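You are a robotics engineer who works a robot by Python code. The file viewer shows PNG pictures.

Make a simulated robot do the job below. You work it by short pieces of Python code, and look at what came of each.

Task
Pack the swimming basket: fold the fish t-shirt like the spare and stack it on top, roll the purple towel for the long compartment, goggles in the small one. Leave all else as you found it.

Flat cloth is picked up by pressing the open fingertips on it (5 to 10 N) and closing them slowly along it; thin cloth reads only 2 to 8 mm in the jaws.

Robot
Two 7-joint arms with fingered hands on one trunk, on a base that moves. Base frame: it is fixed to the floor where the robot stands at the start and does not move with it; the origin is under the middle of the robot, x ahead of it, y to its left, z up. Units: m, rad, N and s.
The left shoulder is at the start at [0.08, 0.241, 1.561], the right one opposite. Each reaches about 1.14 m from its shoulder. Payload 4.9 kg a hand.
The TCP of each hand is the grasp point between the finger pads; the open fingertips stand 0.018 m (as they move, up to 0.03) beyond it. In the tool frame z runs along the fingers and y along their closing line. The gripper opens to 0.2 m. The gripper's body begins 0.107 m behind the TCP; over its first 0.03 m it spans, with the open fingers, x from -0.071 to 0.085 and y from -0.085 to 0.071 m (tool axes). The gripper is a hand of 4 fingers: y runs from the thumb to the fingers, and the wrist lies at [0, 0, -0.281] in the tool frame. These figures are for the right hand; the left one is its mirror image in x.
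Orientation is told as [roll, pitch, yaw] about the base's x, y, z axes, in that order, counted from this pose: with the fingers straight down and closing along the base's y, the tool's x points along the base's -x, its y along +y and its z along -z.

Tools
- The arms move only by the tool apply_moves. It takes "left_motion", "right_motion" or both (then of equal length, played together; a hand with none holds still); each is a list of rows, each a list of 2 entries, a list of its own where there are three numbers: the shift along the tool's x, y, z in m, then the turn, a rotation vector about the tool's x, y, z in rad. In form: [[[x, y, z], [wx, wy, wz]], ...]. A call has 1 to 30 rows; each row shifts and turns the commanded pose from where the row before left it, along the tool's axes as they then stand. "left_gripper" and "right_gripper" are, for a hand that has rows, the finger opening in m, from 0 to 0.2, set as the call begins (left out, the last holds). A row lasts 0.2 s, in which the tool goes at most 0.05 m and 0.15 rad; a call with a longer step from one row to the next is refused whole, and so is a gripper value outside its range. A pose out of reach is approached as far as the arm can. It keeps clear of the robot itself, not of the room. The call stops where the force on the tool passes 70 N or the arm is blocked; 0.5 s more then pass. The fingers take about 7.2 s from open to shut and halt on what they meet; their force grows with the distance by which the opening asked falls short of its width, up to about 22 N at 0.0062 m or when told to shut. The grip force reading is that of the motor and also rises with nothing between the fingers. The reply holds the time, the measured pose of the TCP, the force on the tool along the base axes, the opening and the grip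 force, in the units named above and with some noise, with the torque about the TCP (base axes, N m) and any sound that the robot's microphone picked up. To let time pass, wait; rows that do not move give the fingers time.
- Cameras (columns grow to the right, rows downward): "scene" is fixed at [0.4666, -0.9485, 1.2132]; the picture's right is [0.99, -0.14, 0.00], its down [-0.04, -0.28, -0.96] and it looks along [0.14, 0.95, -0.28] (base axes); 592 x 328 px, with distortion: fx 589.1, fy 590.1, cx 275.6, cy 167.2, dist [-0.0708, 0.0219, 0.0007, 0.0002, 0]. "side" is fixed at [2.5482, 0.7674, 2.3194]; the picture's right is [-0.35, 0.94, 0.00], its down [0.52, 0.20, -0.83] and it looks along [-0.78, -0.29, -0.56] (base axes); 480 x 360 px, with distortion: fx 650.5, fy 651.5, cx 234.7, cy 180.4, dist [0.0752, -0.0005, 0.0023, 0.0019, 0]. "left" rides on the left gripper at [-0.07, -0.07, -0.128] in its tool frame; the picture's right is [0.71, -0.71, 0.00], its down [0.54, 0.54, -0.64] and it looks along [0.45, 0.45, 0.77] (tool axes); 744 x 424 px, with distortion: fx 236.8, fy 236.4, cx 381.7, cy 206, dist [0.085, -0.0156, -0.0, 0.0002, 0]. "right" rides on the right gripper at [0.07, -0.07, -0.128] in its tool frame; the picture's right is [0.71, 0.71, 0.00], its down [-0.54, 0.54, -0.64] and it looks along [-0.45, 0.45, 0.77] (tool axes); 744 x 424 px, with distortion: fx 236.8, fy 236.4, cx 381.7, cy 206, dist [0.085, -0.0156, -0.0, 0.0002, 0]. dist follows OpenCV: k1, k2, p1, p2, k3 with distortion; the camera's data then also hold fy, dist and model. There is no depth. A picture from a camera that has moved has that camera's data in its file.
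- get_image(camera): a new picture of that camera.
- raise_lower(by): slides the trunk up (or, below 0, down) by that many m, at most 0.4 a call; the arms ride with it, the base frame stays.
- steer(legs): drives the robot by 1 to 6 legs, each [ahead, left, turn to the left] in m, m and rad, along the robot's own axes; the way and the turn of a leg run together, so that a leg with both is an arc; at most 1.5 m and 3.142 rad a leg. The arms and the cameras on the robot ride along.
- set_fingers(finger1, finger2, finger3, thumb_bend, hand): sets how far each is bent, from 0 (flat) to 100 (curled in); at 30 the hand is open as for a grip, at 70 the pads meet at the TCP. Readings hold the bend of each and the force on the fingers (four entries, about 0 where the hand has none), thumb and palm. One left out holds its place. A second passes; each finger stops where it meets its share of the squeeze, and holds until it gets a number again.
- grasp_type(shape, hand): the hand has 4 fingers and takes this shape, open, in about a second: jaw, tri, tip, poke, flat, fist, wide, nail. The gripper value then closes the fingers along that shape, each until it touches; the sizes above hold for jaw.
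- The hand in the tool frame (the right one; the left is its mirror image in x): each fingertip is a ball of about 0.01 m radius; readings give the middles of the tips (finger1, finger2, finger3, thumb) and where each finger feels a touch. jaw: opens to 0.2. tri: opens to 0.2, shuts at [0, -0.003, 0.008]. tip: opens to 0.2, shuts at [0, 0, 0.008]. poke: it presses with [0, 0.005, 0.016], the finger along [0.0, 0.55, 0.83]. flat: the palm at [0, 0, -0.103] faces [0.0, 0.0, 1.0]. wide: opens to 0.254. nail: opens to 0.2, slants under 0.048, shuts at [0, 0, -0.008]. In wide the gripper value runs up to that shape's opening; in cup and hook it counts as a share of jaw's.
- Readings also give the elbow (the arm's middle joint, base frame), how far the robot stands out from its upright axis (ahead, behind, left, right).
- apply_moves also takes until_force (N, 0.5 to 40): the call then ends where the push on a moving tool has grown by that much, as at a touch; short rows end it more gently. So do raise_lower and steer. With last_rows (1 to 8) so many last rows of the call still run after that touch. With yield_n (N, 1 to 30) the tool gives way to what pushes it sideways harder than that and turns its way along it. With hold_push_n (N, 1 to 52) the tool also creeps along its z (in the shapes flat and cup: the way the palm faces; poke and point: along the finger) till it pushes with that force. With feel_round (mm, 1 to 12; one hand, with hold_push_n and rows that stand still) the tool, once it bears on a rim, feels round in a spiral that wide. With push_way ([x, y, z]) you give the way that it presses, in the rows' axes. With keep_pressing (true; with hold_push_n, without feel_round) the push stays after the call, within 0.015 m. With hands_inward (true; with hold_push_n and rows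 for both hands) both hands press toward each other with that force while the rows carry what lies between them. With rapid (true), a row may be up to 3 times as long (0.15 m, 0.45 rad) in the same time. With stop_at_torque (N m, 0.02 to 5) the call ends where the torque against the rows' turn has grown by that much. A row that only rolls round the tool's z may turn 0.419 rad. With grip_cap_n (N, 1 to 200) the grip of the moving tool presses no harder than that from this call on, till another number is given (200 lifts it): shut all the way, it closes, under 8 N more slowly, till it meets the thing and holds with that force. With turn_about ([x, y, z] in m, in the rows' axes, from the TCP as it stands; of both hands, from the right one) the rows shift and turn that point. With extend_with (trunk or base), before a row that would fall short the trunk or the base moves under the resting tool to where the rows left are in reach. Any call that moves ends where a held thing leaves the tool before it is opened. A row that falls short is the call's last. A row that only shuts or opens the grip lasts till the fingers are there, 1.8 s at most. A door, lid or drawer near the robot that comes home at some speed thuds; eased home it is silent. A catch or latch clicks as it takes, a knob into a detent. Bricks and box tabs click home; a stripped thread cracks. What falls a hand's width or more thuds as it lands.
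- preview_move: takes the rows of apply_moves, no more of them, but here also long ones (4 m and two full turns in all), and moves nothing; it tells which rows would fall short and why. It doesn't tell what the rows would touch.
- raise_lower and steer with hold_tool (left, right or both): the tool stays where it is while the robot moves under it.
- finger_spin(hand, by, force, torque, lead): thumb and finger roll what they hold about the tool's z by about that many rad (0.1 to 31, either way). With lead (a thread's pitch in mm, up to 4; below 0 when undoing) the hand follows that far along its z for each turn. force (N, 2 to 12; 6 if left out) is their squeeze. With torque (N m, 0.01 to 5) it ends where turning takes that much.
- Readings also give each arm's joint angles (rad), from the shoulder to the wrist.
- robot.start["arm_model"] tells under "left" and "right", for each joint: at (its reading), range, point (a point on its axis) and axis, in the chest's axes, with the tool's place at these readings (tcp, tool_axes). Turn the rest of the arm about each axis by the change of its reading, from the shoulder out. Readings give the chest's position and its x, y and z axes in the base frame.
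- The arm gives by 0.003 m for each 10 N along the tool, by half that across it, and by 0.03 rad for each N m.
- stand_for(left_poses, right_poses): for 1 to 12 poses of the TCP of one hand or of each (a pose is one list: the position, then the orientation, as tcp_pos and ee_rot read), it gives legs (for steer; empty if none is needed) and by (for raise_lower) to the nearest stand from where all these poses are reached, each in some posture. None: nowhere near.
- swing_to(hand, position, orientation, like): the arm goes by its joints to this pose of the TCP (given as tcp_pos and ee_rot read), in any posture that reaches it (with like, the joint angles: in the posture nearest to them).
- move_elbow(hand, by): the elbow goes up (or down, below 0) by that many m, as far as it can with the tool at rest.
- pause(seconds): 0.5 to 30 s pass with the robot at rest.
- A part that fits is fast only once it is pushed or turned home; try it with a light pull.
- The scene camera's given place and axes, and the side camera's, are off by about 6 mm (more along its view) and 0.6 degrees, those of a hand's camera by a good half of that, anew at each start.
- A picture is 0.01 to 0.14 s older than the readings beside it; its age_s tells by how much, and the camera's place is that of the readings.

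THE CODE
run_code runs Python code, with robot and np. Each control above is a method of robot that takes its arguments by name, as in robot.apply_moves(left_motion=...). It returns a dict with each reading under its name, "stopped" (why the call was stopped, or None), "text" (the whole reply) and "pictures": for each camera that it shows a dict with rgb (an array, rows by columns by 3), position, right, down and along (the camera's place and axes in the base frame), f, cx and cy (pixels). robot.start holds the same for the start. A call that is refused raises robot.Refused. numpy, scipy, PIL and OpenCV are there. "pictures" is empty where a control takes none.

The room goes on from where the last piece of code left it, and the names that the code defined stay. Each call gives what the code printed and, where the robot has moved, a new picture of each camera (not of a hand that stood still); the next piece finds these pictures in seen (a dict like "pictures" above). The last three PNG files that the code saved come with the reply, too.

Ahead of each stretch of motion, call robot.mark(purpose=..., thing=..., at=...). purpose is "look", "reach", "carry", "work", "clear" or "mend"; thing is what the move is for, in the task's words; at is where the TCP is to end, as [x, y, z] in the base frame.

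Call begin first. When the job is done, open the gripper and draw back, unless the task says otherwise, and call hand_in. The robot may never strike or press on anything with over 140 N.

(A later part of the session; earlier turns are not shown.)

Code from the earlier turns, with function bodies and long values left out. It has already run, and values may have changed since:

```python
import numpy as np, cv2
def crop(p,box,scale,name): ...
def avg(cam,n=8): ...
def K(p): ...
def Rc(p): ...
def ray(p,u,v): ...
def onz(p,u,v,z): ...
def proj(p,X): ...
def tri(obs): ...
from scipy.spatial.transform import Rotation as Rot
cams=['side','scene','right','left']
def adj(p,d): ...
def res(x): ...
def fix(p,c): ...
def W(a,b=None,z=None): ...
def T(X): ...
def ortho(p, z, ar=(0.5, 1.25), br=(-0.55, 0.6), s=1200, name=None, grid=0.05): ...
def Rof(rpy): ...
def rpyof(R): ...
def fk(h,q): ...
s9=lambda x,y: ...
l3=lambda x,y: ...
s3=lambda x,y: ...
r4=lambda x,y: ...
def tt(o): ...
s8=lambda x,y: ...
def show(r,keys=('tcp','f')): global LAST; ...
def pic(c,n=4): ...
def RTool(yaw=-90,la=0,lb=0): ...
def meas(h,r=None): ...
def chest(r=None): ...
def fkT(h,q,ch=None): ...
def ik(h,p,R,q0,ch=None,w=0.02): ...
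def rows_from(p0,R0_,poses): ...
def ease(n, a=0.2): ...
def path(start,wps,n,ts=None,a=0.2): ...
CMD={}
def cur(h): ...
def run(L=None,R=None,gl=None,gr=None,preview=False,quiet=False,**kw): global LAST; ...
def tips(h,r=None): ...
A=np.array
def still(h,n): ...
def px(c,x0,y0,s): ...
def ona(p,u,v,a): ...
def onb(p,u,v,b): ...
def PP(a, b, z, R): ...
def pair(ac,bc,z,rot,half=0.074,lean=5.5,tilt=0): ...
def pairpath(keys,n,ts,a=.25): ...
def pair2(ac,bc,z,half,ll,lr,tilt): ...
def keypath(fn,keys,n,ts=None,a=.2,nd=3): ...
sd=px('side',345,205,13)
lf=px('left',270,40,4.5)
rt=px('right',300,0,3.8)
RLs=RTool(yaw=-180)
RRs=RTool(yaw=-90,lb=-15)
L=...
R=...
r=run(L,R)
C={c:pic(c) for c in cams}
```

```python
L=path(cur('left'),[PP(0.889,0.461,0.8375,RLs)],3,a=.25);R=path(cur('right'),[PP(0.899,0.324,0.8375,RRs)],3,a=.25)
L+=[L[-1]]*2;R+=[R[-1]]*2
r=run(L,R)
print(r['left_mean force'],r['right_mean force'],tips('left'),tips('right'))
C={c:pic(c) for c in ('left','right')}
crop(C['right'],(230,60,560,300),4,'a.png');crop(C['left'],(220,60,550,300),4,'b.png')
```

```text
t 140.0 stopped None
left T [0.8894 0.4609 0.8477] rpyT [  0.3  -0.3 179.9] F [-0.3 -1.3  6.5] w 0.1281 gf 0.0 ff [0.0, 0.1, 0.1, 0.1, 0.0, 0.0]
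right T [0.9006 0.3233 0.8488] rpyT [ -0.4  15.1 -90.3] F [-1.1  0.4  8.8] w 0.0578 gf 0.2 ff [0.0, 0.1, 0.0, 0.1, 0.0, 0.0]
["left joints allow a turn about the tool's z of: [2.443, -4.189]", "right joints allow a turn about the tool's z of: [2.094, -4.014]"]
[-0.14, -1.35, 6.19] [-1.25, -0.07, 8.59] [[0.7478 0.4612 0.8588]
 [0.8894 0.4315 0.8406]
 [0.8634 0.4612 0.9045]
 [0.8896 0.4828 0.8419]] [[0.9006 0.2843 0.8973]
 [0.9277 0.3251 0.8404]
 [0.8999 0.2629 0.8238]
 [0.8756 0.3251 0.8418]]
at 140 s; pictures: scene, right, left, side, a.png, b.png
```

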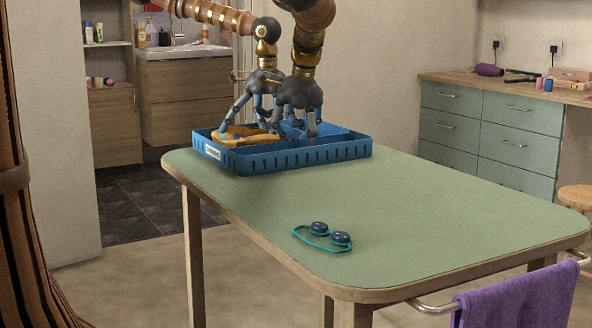

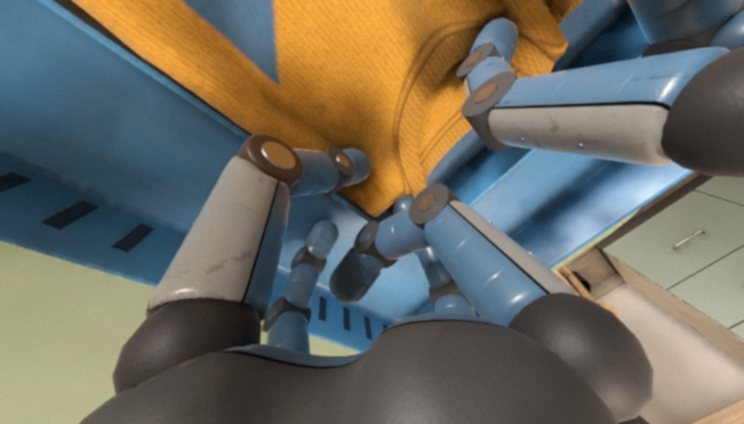

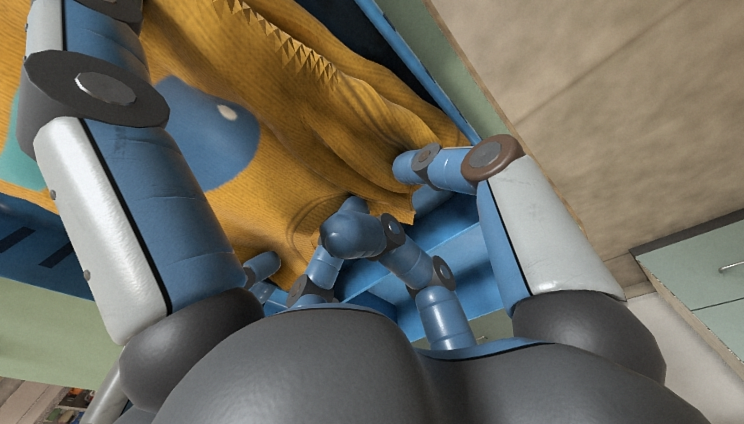

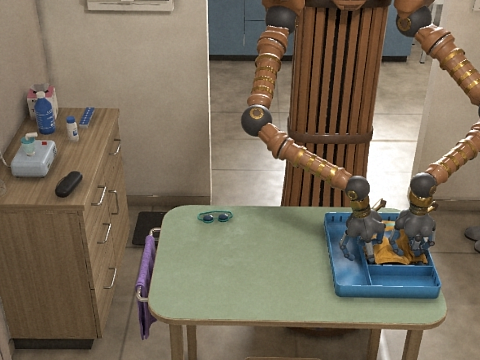

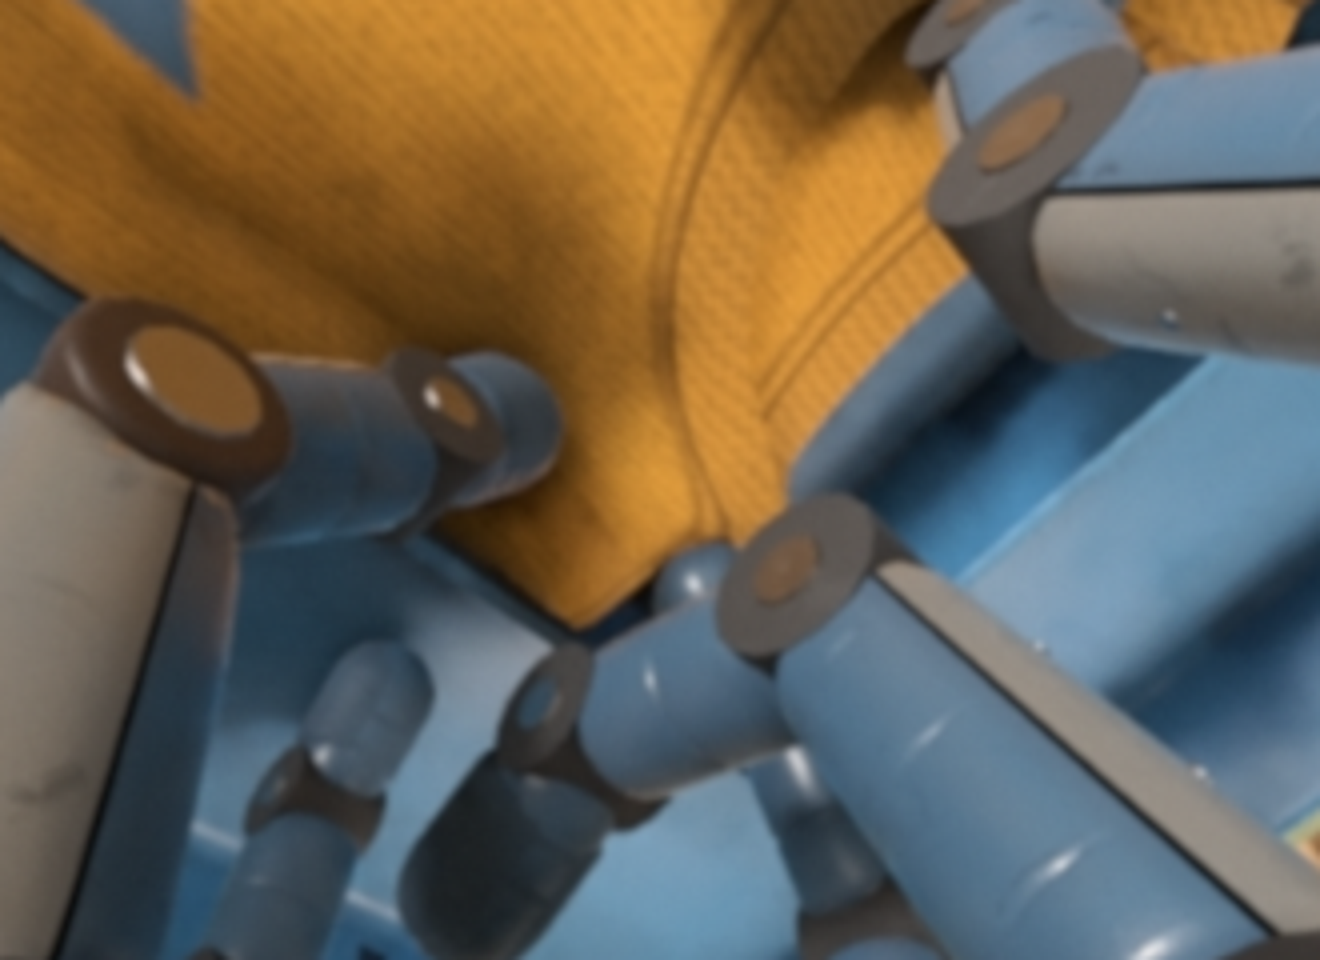

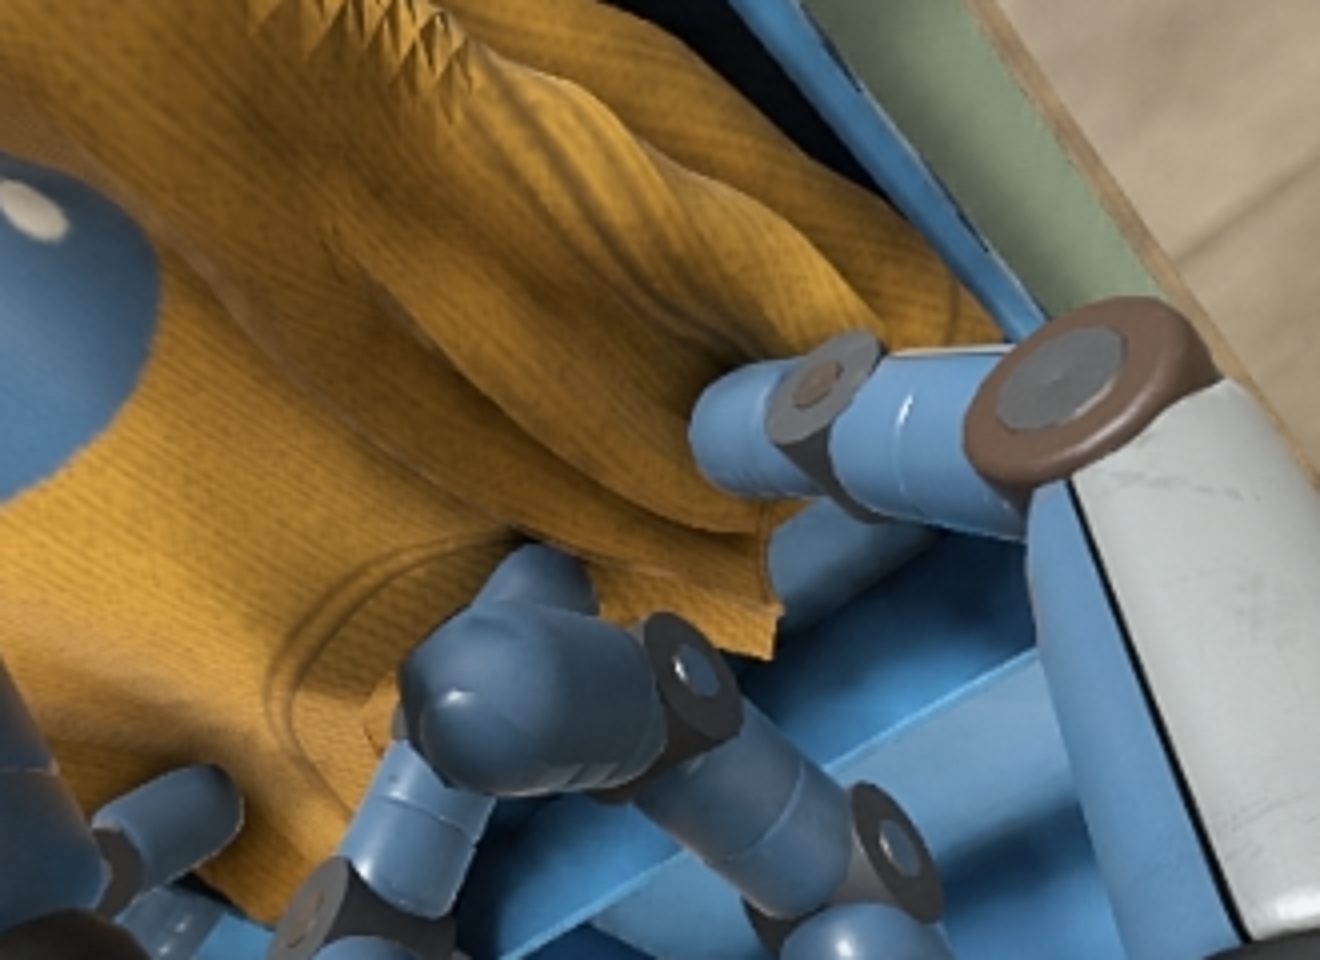

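```python
L=path(cur('left'),[PP(0.889,0.461,0.8395,RLs)],1);R=path(cur('right'),[PP(0.899,0.324,0.8400,RRs)],1)
r=run(L+L,R+R)
robot.set_fingers(finger2=72,thumb_bend=72,hand='left')
r=show(robot.set_fingers(finger2=72,thumb_bend=72,hand='right'))
print(r['left_bend'],r['right_bend'])
L=path(cur('left'),[PP(0.889,0.461,0.85,RLs),PP(0.875,0.463,0.91,RLs)],10,a=.4);R=path(cur('right'),[PP(0.899,0.324,0.85,RRs),PP(0.885,0.322,0.91,RRs)],10,a=.4)
r=run(L,R)
print(r['left_bend'],r['right_bend'],tips('left')[[1,3]],tips('right')[[1,3]])
C={c:pic(c) for c in cams}
crop(C['scene'],(180,70,390,190),6,'c.png');crop(C['left'],(180,0,560,300),3.3,'b.png');crop(C['side'],(345,185,455,285),10,'a.png')
```

```text
t 140.7 stopped None
left T [0.8896 0.4612 0.849 ] rpyT [  0.1  -0.1 179.9] F [ 0.  -1.2  2.6] w 0.1281 gf 0.1 ff [0.1, 0.0, 0.1, 0.1, 0.0, 0.0]
right T [0.9008 0.3228 0.8499] rpyT [ -0.2  15.1 -90.4] F [-0.1  0.4  4.2] w 0.0581 gf 0.0 ff [0.1, 0.0, 0.1, 0.1, 0.1, 0.0]
["left joints allow a turn about the tool's z of: [2.443, -4.189]", "right joints allow a turn about the tool's z of: [2.094, -4.014]"]
t 143.3 stopped None
left T [0.8899 0.461  0.8499] rpyT [  0.1  -0.1 179.9] F [ 1.7 -0.8  3.8] w 0.1265 gf 0.0 ff [0.1, 0.0, 0.0, 0.1, 0.1, 0.1]
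right T [0.9004 0.3224 0.8496] rpyT [ -0.1  15.  -90.3] F [-0.1 -0.9  3.9] w 0.054 gf 0.0 ff [0.0, 0.0, 0.0, 0.1, 0.1, 0.0]
[0.0, 67.0, 100.0, 71.0] [100.0, 68.0, 48.0, 70.0]
t 145.7 stopped None
left T [0.8755 0.4641 0.9186] rpyT [ -0.1  -0.1 179.9] F [ 1.2 -0.2 -2. ] w 0.1265 gf 0.1 ff [0.1, 0.0, 0.0, 0.0, 0.0, 0.0]
right T [0.886  0.3206 0.9182] rpyT [  0.   15.  -90.3] F [-0.4 -0.9 -2.8] w 0.054 gf 0.0 ff [0.0, 0.0, 0.0, 0.1, 0.0, 0.0]
["left joints allow a turn about the tool's z of: [2.443, -4.189]", "right joints allow a turn about the tool's z of: [2.269, -4.189]"]
[0.0, 67.0, 100.0, 71.0] [100.0, 69.0, 48.0, 70.0] [[0.8753 0.4491 0.909 ]
 [0.8756 0.4701 0.9139]] [[0.8994 0.3228 0.9099]
 [0.8777 0.3222 0.9112]]
at 146 s; pictures: scene, right, left, side, c.png, b.png, a.png
```

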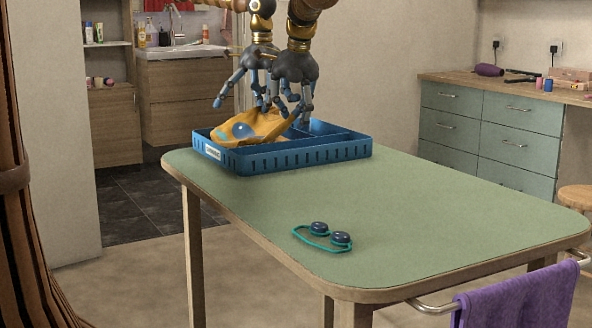

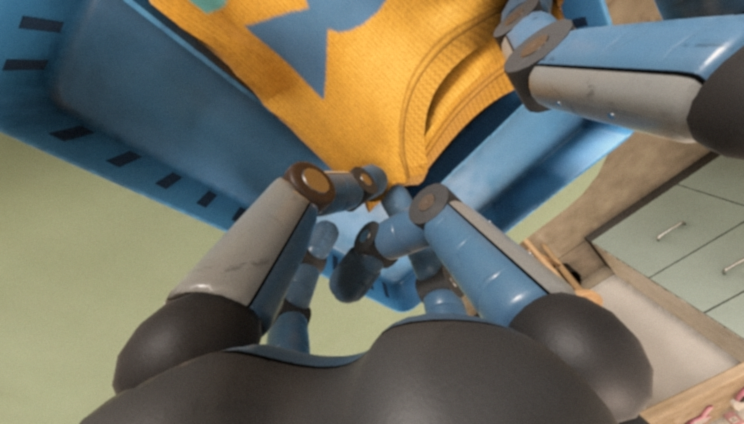

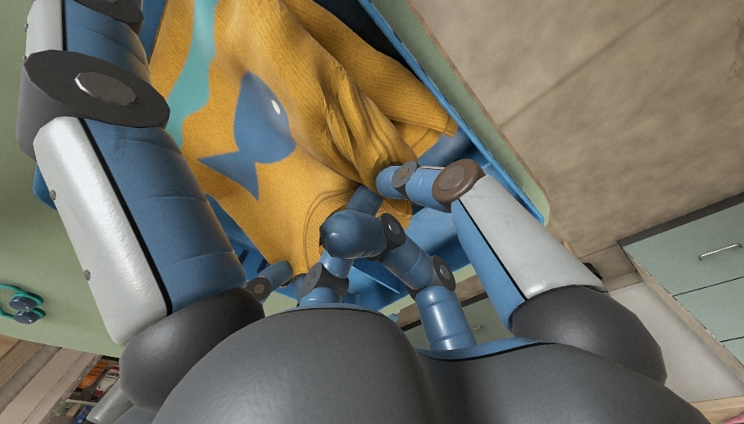

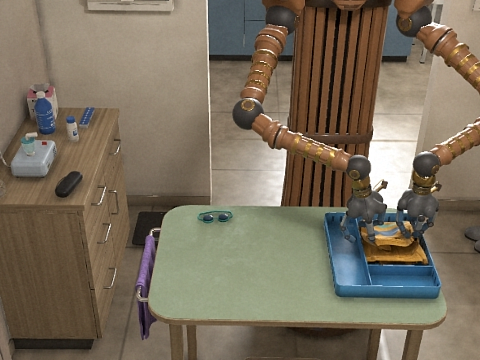

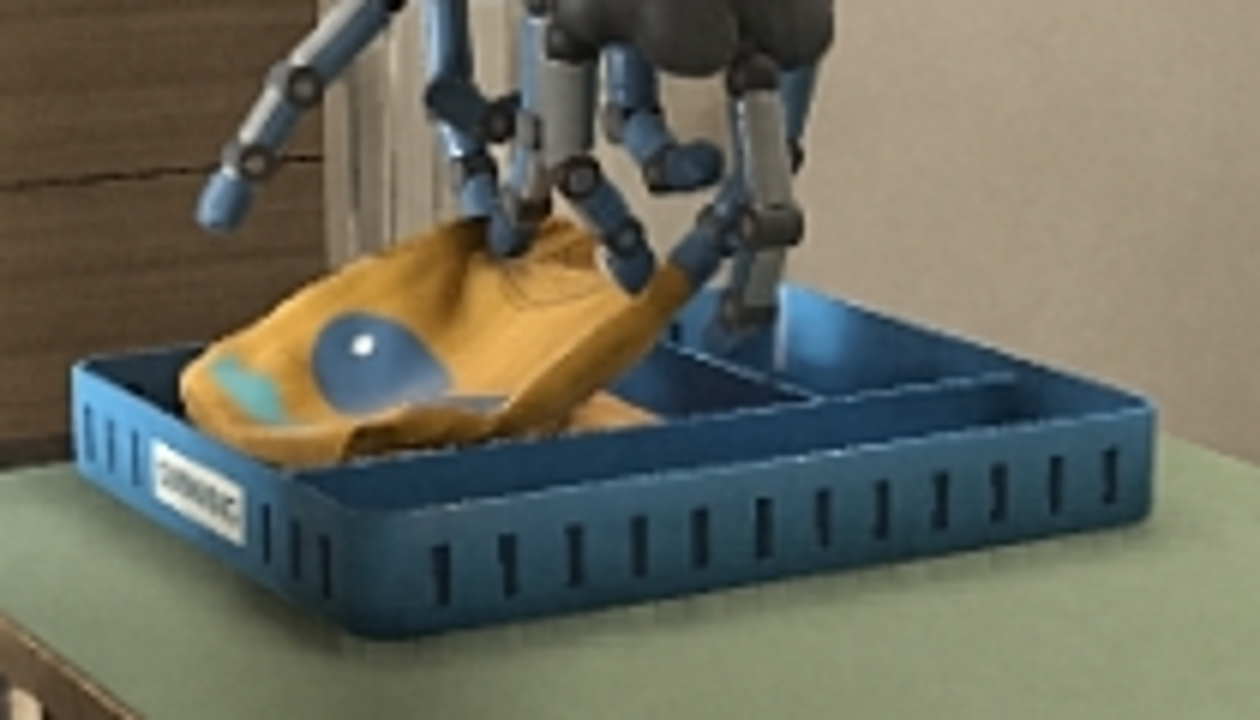

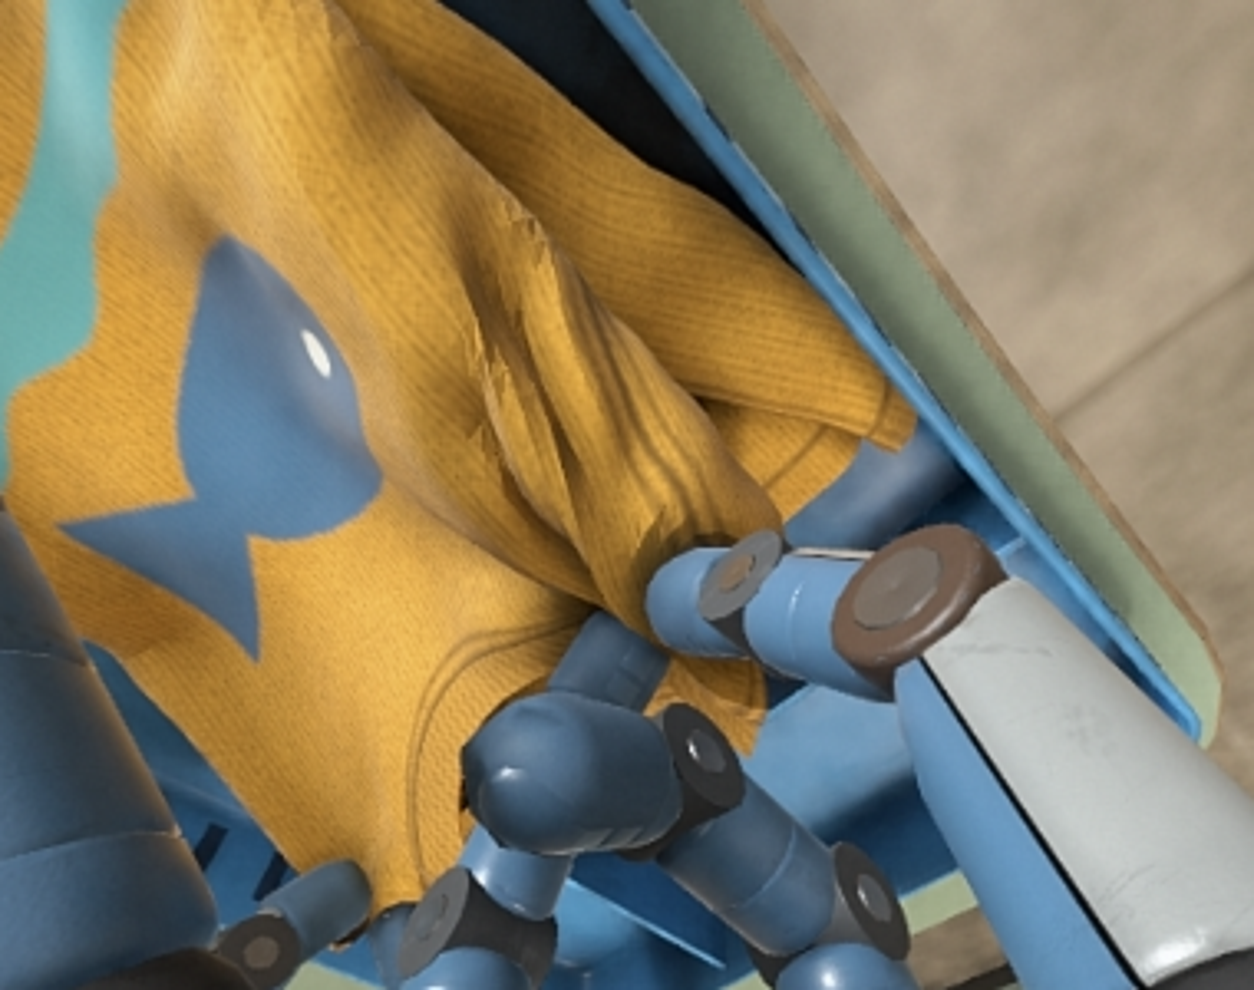

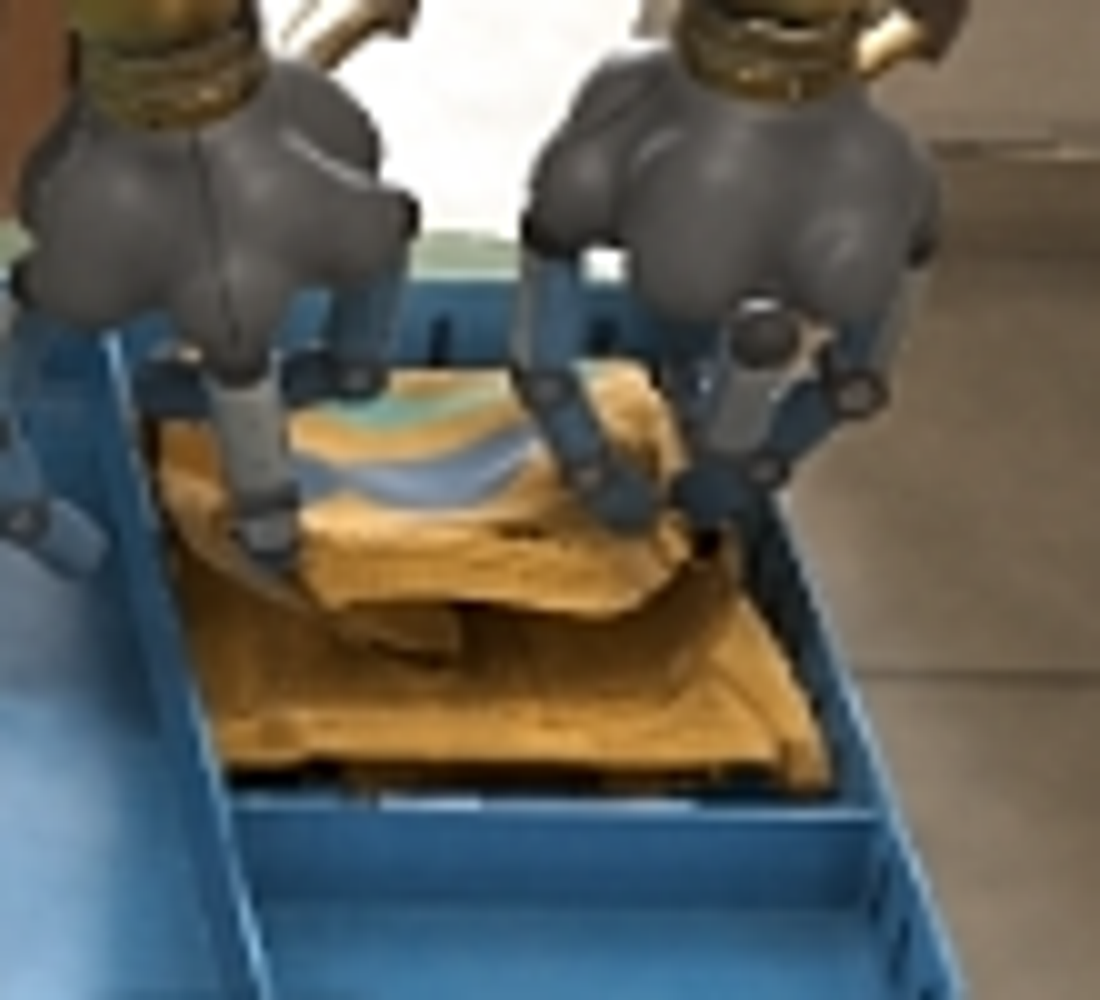

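```python
def sh(ac,bc,z,half,tl,tr,ll=0,lr=15):
    return PP(ac,bc+half,z,RTool(yaw=-180,la=-tl,lb=ll)),PP(ac+0.004,bc-half,z,RTool(yaw=-90,la=-tr,lb=-lr))
keys=[(0.877,0.3925,0.91,.0705,0,0),(0.81,0.395,1.02,.073,5,5),(0.81,0.395,1.16,.075,15,15),(0.88,0.39,1.31,.075,25,25)]
L,R=keypath(sh,keys,26,a=.25)
run(L,R,preview=True)
```

```text
left_motion 26 max step 0.023 0.031
right_motion 26 max step 0.023 0.031
every row is in reach
left fingertips at the last pose, as now bent (base frame): [[0.552, 0.683, 1.267], [0.686, 0.713, 1.308], [0.632, 0.71, 1.358], [0.677, 0.732, 1.313]]
right fingertips at the last pose, as now bent (base frame): [[0.724, 0.539, 1.361], [0.745, 0.59, 1.315], [0.76, 0.528, 1.295], [0.726, 0.583, 1.308]]
at 146 s; pictures: scene, side
```

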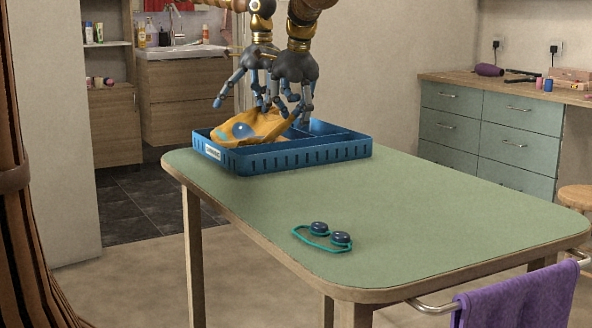

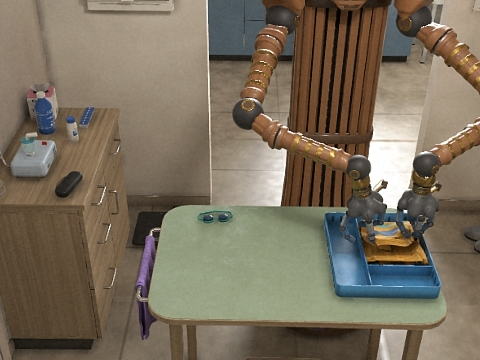

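```python
robot.mark(purpose='mend',thing='fish t-shirt',at=list(W(0.88,0.465,1.31)))
r=run(L,R)
C={c:pic(c) for c in ('side','scene')}
crop(C['scene'],(180,0,390,190),5,'c.png');crop(C['side'],(320,70,480,290),5,'a.png')
```

```text
t 151.8 stopped None
left T [0.8771 0.466  1.3169] rpyT [  0.1  24.9 180. ] F [ 0.3 -1.9 -2.4] w 0.1265 gf 0.1 ff [0.0, 0.0, 0.0, 0.1, 0.0, 0.0]
right T [0.8811 0.3133 1.3173] rpyT [ 25.6  13.6 -83.7] F [-0.4  0.3 -3.1] w 0.054 gf 0.1 ff [0.0, 0.0, 0.0, 0.0, 0.1, 0.1]
["left joints allow a turn about the tool's z of: [2.618, -3.491]", "right joints allow a turn about the tool's z of: [1.745, -4.538]"]
at 152 s; pictures: scene, right, left, side, c.png, a.png
```

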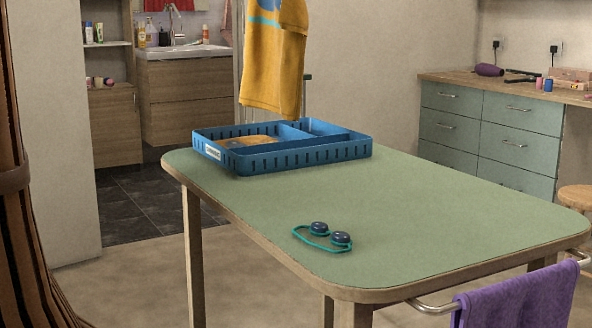

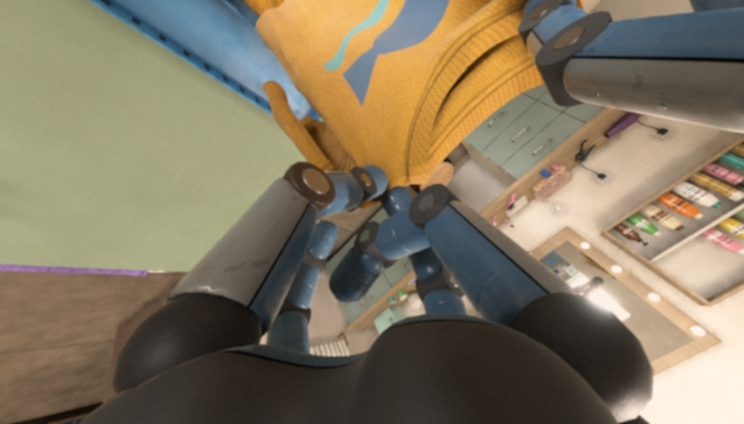

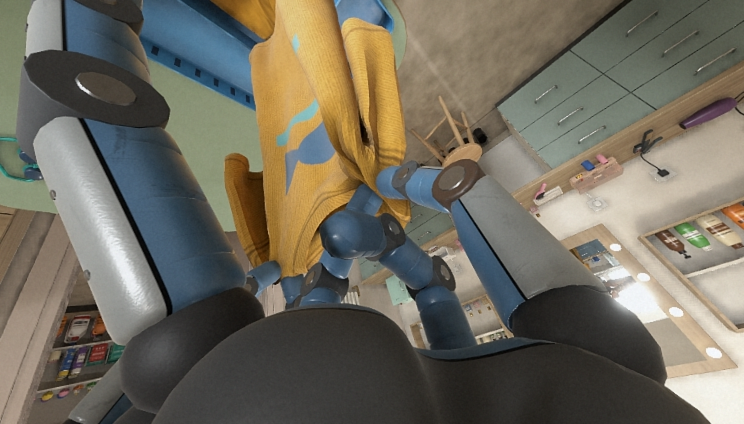

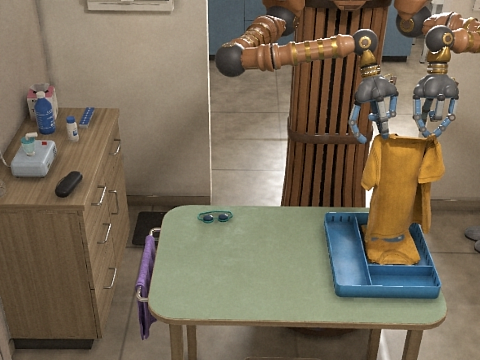

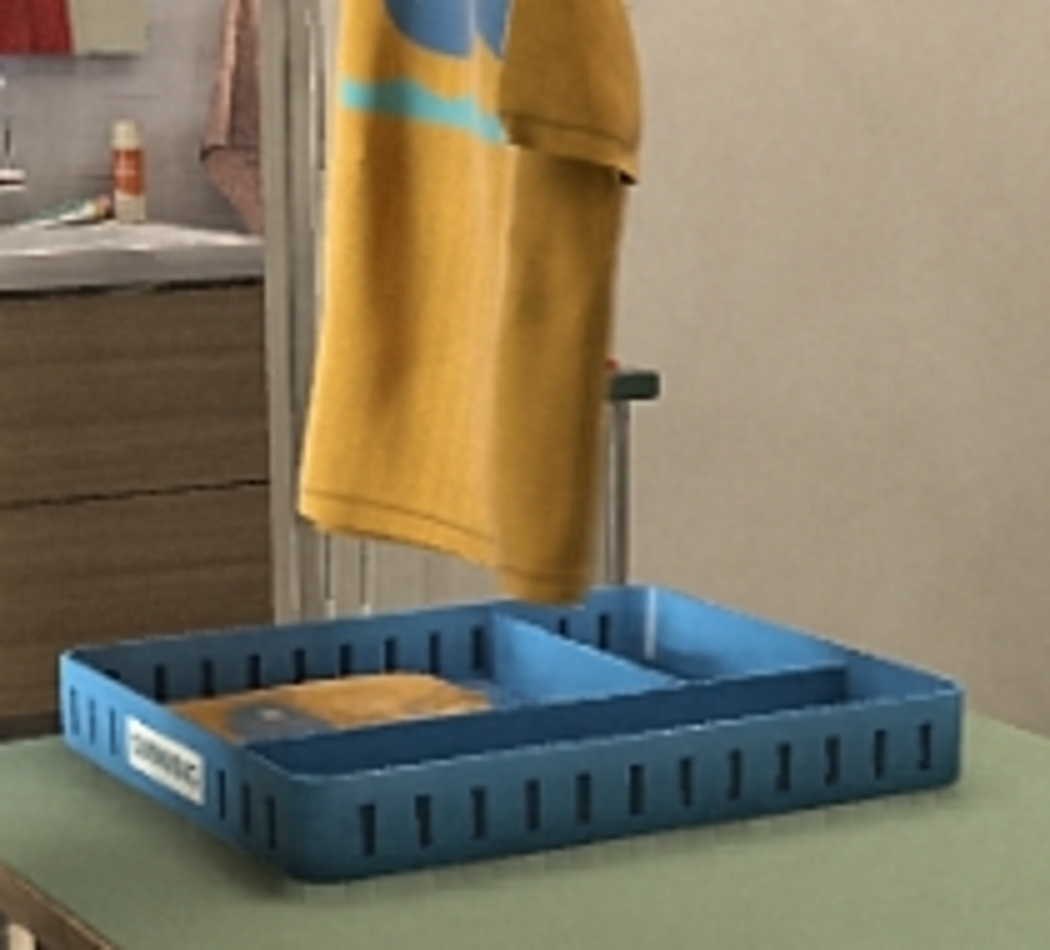

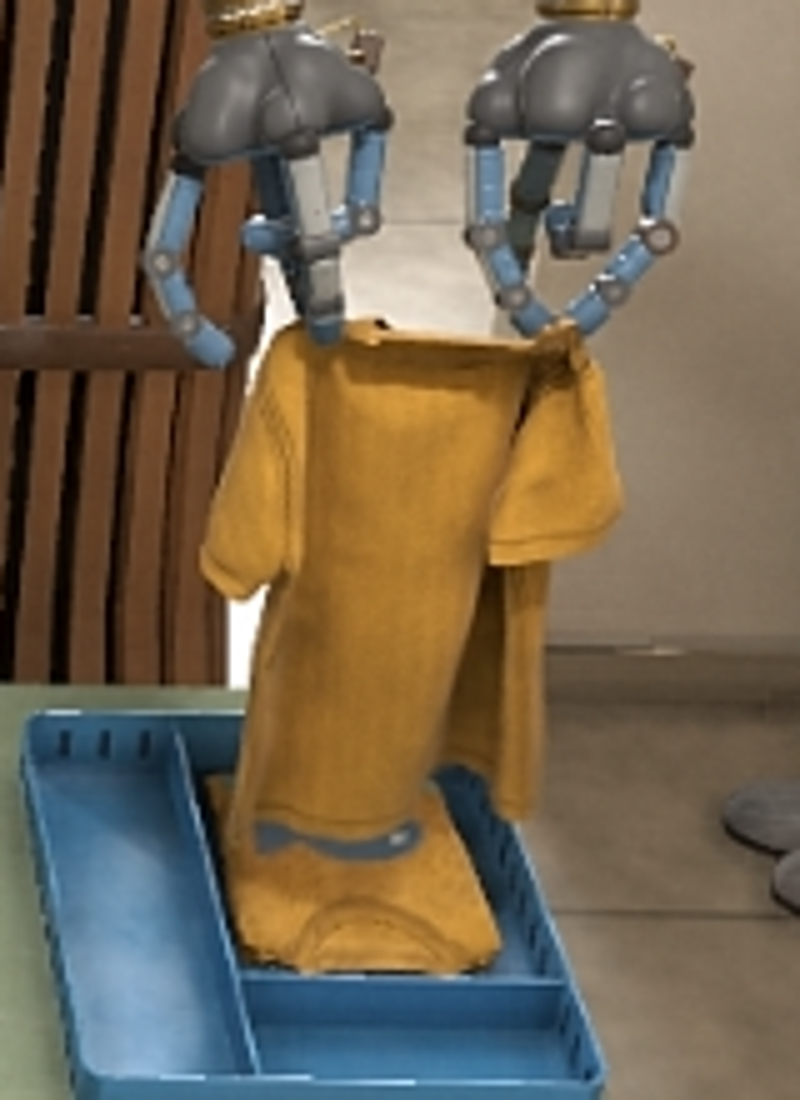

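```python
robot.mark(purpose='mend',thing='fish t-shirt',at=list(W(0.80,-0.33,1.27)))
r=show(robot.steer(legs=[[0.0,-0.40,0.0]]));CMD.clear()
print(T([*r['robot x, y, heading'][:2],0]),np.degrees(r['robot x, y, heading'][2]))
def sh2(ac,bc,z,rot,tl,lr=15,half=0.075,tb=0):
    Z=Rot.from_euler('z',rot,degrees=True).as_matrix();o=Z@A([0,half,0])
    Y=Rot.from_euler('y',-tl,degrees=True).as_matrix()@Rot.from_euler('x',-tb,degrees=True).as_matrix()
    return PP(ac+o[0],bc+o[1],z,Y@Z@RTool(yaw=-180)),PP(ac-o[0],bc-o[1],z,Y@Z@RTool(yaw=-90,lb=-lr))
m=(meas('left')[0]+meas('right')[0])/2
keys=[(m[0]+.003,m[1],1.31,0,25,15),(0.88,-0.34,1.285,90,14,15)]
L,R=keypath(sh2,keys,22,a=.3)
run(L,R,preview=True)
r=run(L,R)
C={c:pic(c) for c in ('side','scene')}
crop(C['scene'],(300,0,592,290),3.6,'c.png');crop(C['side'],(120,70,280,290),5,'a.png')
```

```text
t 155.3 stopped None
left T [0.8746 0.0689 1.3173] rpyT [   0.    24.9 -179.7] F [ 0.3 -0.7 -0.4] w 0.1265 gf 0.0 ff [0.0, 0.0, 0.0, 0.0, 0.0, 0.1]
right T [ 0.8795 -0.0843  1.3174] rpyT [ 25.8  13.8 -83.4] F [-1.4  3.2 -2.7] w 0.054 gf 0.1 ff [0.1, 0.0, 0.0, 0.0, 0.0, 0.0]
[ 0.2199 -0.1436  0.    ] 19.022198798343332
left_motion 22 max step 0.029 0.103
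right_motion 22 max step 0.02 0.103
every row is in reach
left fingertips at the last pose, as now bent (base frame): [[0.913, -0.194, 1.302], [0.886, -0.055, 1.286], [0.865, -0.089, 1.348], [0.865, -0.061, 1.286]]
right fingertips at the last pose, as now bent (base frame): [[1.038, -0.001, 1.35], [1.009, 0.002, 1.284], [1.075, 0.011, 1.284], [1.016, -0.017, 1.286]]
t 160.9 stopped None
left T [ 0.8027 -0.3392  1.2922] rpyT [ 14.    0.2 -90.3] F [-0.2 -1.4 -1.5] w 0.1265 gf 0.1 ff [0.0, 0.1, 0.0, 0.1, 0.0, 0.0]
right T [ 0.9547 -0.3389  1.293 ] rpyT [0.  0.9 0. ] F [ 1.5 -1.2 -0.5] w 0.0543 gf 0.1 ff [0.0, 0.0, 0.0, 0.0, 0.0, 0.0]
["left joints allow a turn about the tool's z of: [4.538, -1.396]", "right joints allow a turn about the tool's z of: [3.665, -2.269]"]
at 161 s; pictures: scene, right, left, side, c.png, a.png
```

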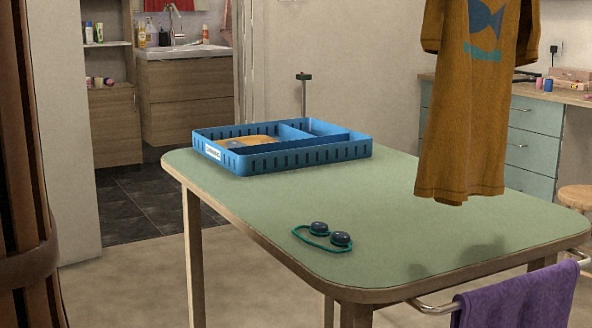

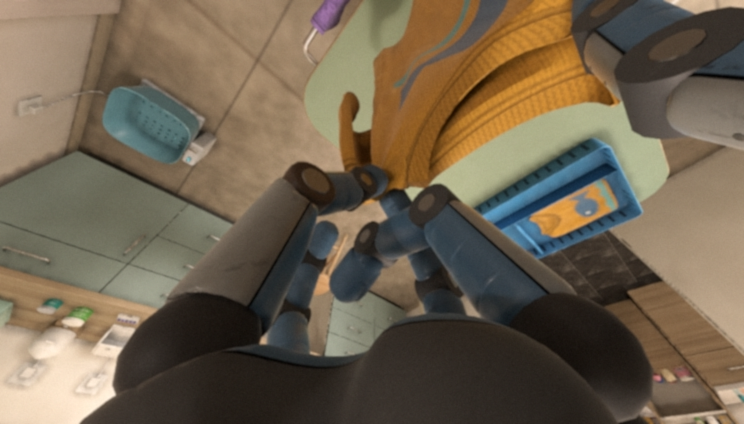

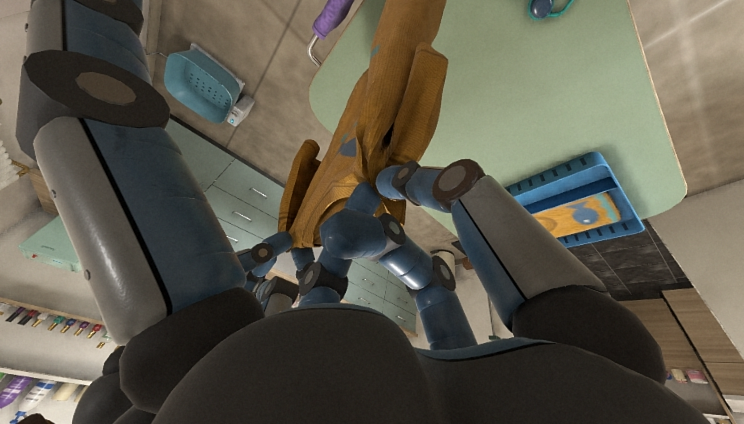

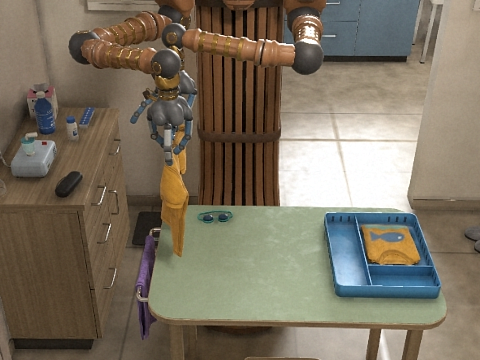

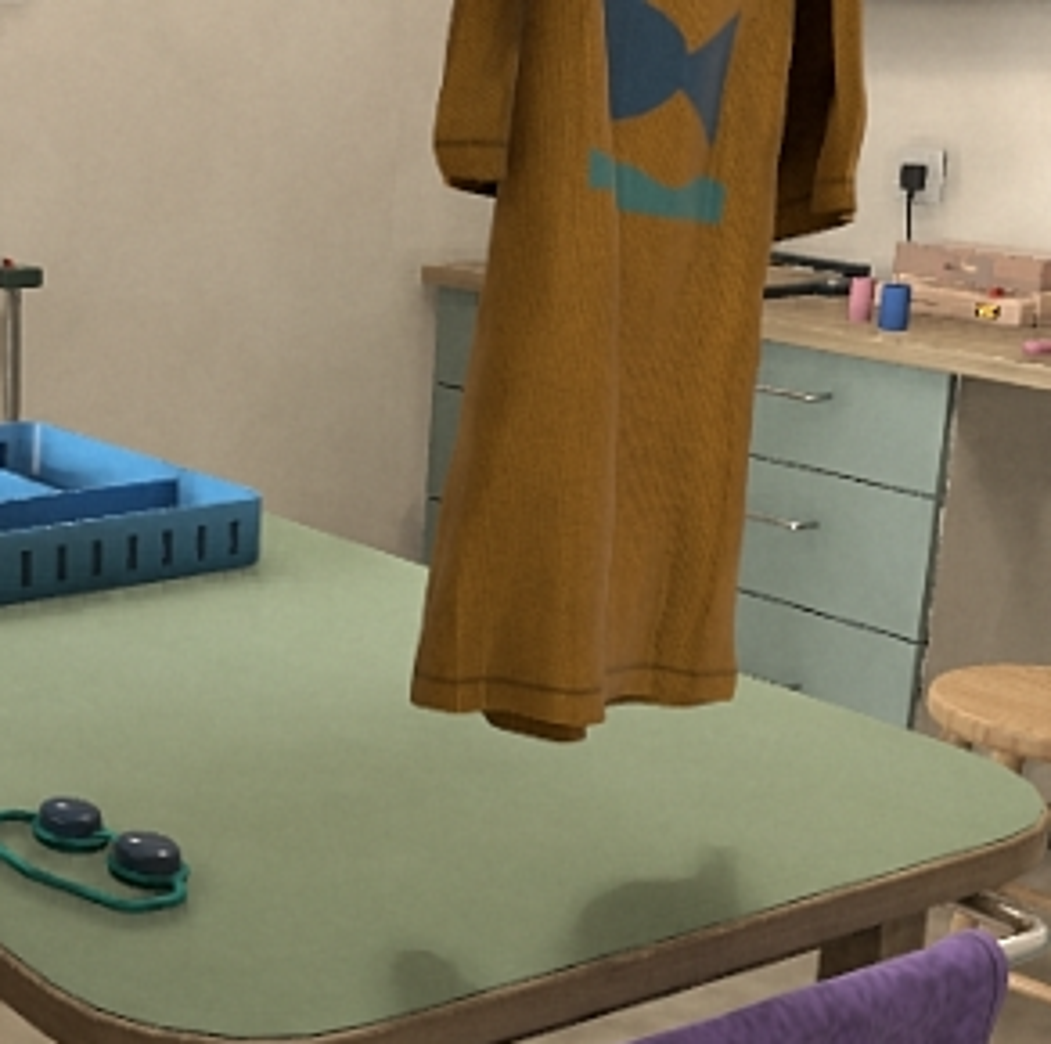

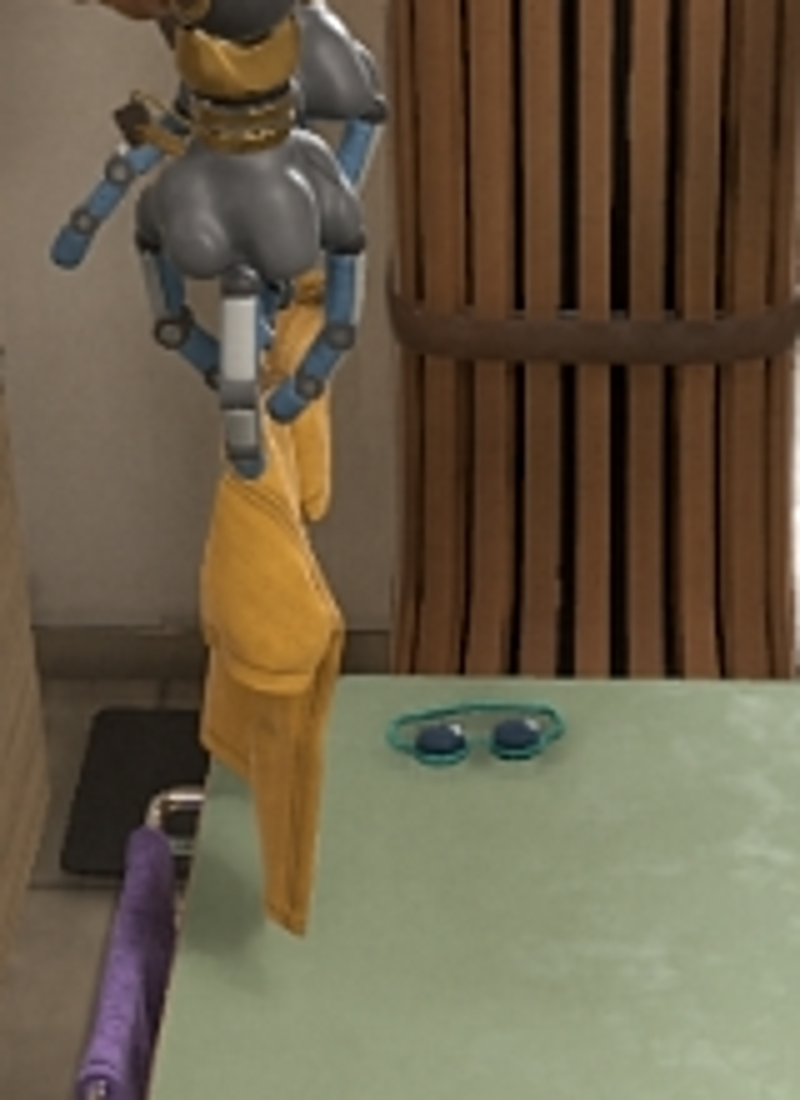

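```python
keys=[(0.88,-0.34,1.285,90,14,15),(0.882,-0.31,1.232,90,15,15),(0.92,-0.235,1.175,90,18,15),(0.935,-0.11,1.05,90,20,15),(0.935,-0.02,0.975,90,20,15)]
L,R=keypath(sh2,keys,26,a=.2)
run(L,R,preview=True)
r=run(L,R)
C={c:pic(c) for c in ('side','scene')}
crop(C['scene'],(280,40,592,290),4,'c.png');crop(C['side'],(150,150,330,320),6,'a.png')
```

```text
left_motion 26 max step 0.023 0.013
right_motion 26 max step 0.023 0.013
every row is in reach
left fingertips at the last pose, as now bent (base frame): [[0.859, 0.126, 0.992], [0.833, 0.264, 0.979], [0.807, 0.23, 1.036], [0.813, 0.26, 0.976]]
right fingertips at the last pose, as now bent (base frame): [[0.98, 0.317, 1.042], [0.959, 0.323, 0.974], [1.023, 0.332, 0.981], [0.964, 0.302, 0.976]]
t 167.7 stopped None
left T [ 0.8575 -0.0195  0.9822] rpyT [ 19.7   0.1 -89.9] F [0.6 1.4 0.3] w 0.1265 gf 0.1 ff [0.0, 0.0, 0.0, 0.0, 0.0, 0.0]
right T [ 1.0091 -0.019   0.9827] rpyT [-0.1 -5.   0. ] F [1.2 0.  0.8] w 0.0543 gf 0.1 ff [0.0, 0.0, 0.0, 0.0, 0.0, 0.0]
["left joints allow a turn about the tool's z of: [5.061, -2.618]", "right joints allow a turn about the tool's z of: [3.665, -2.443]"]
at 168 s; pictures: scene, right, left, side, c.png, a.png
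```

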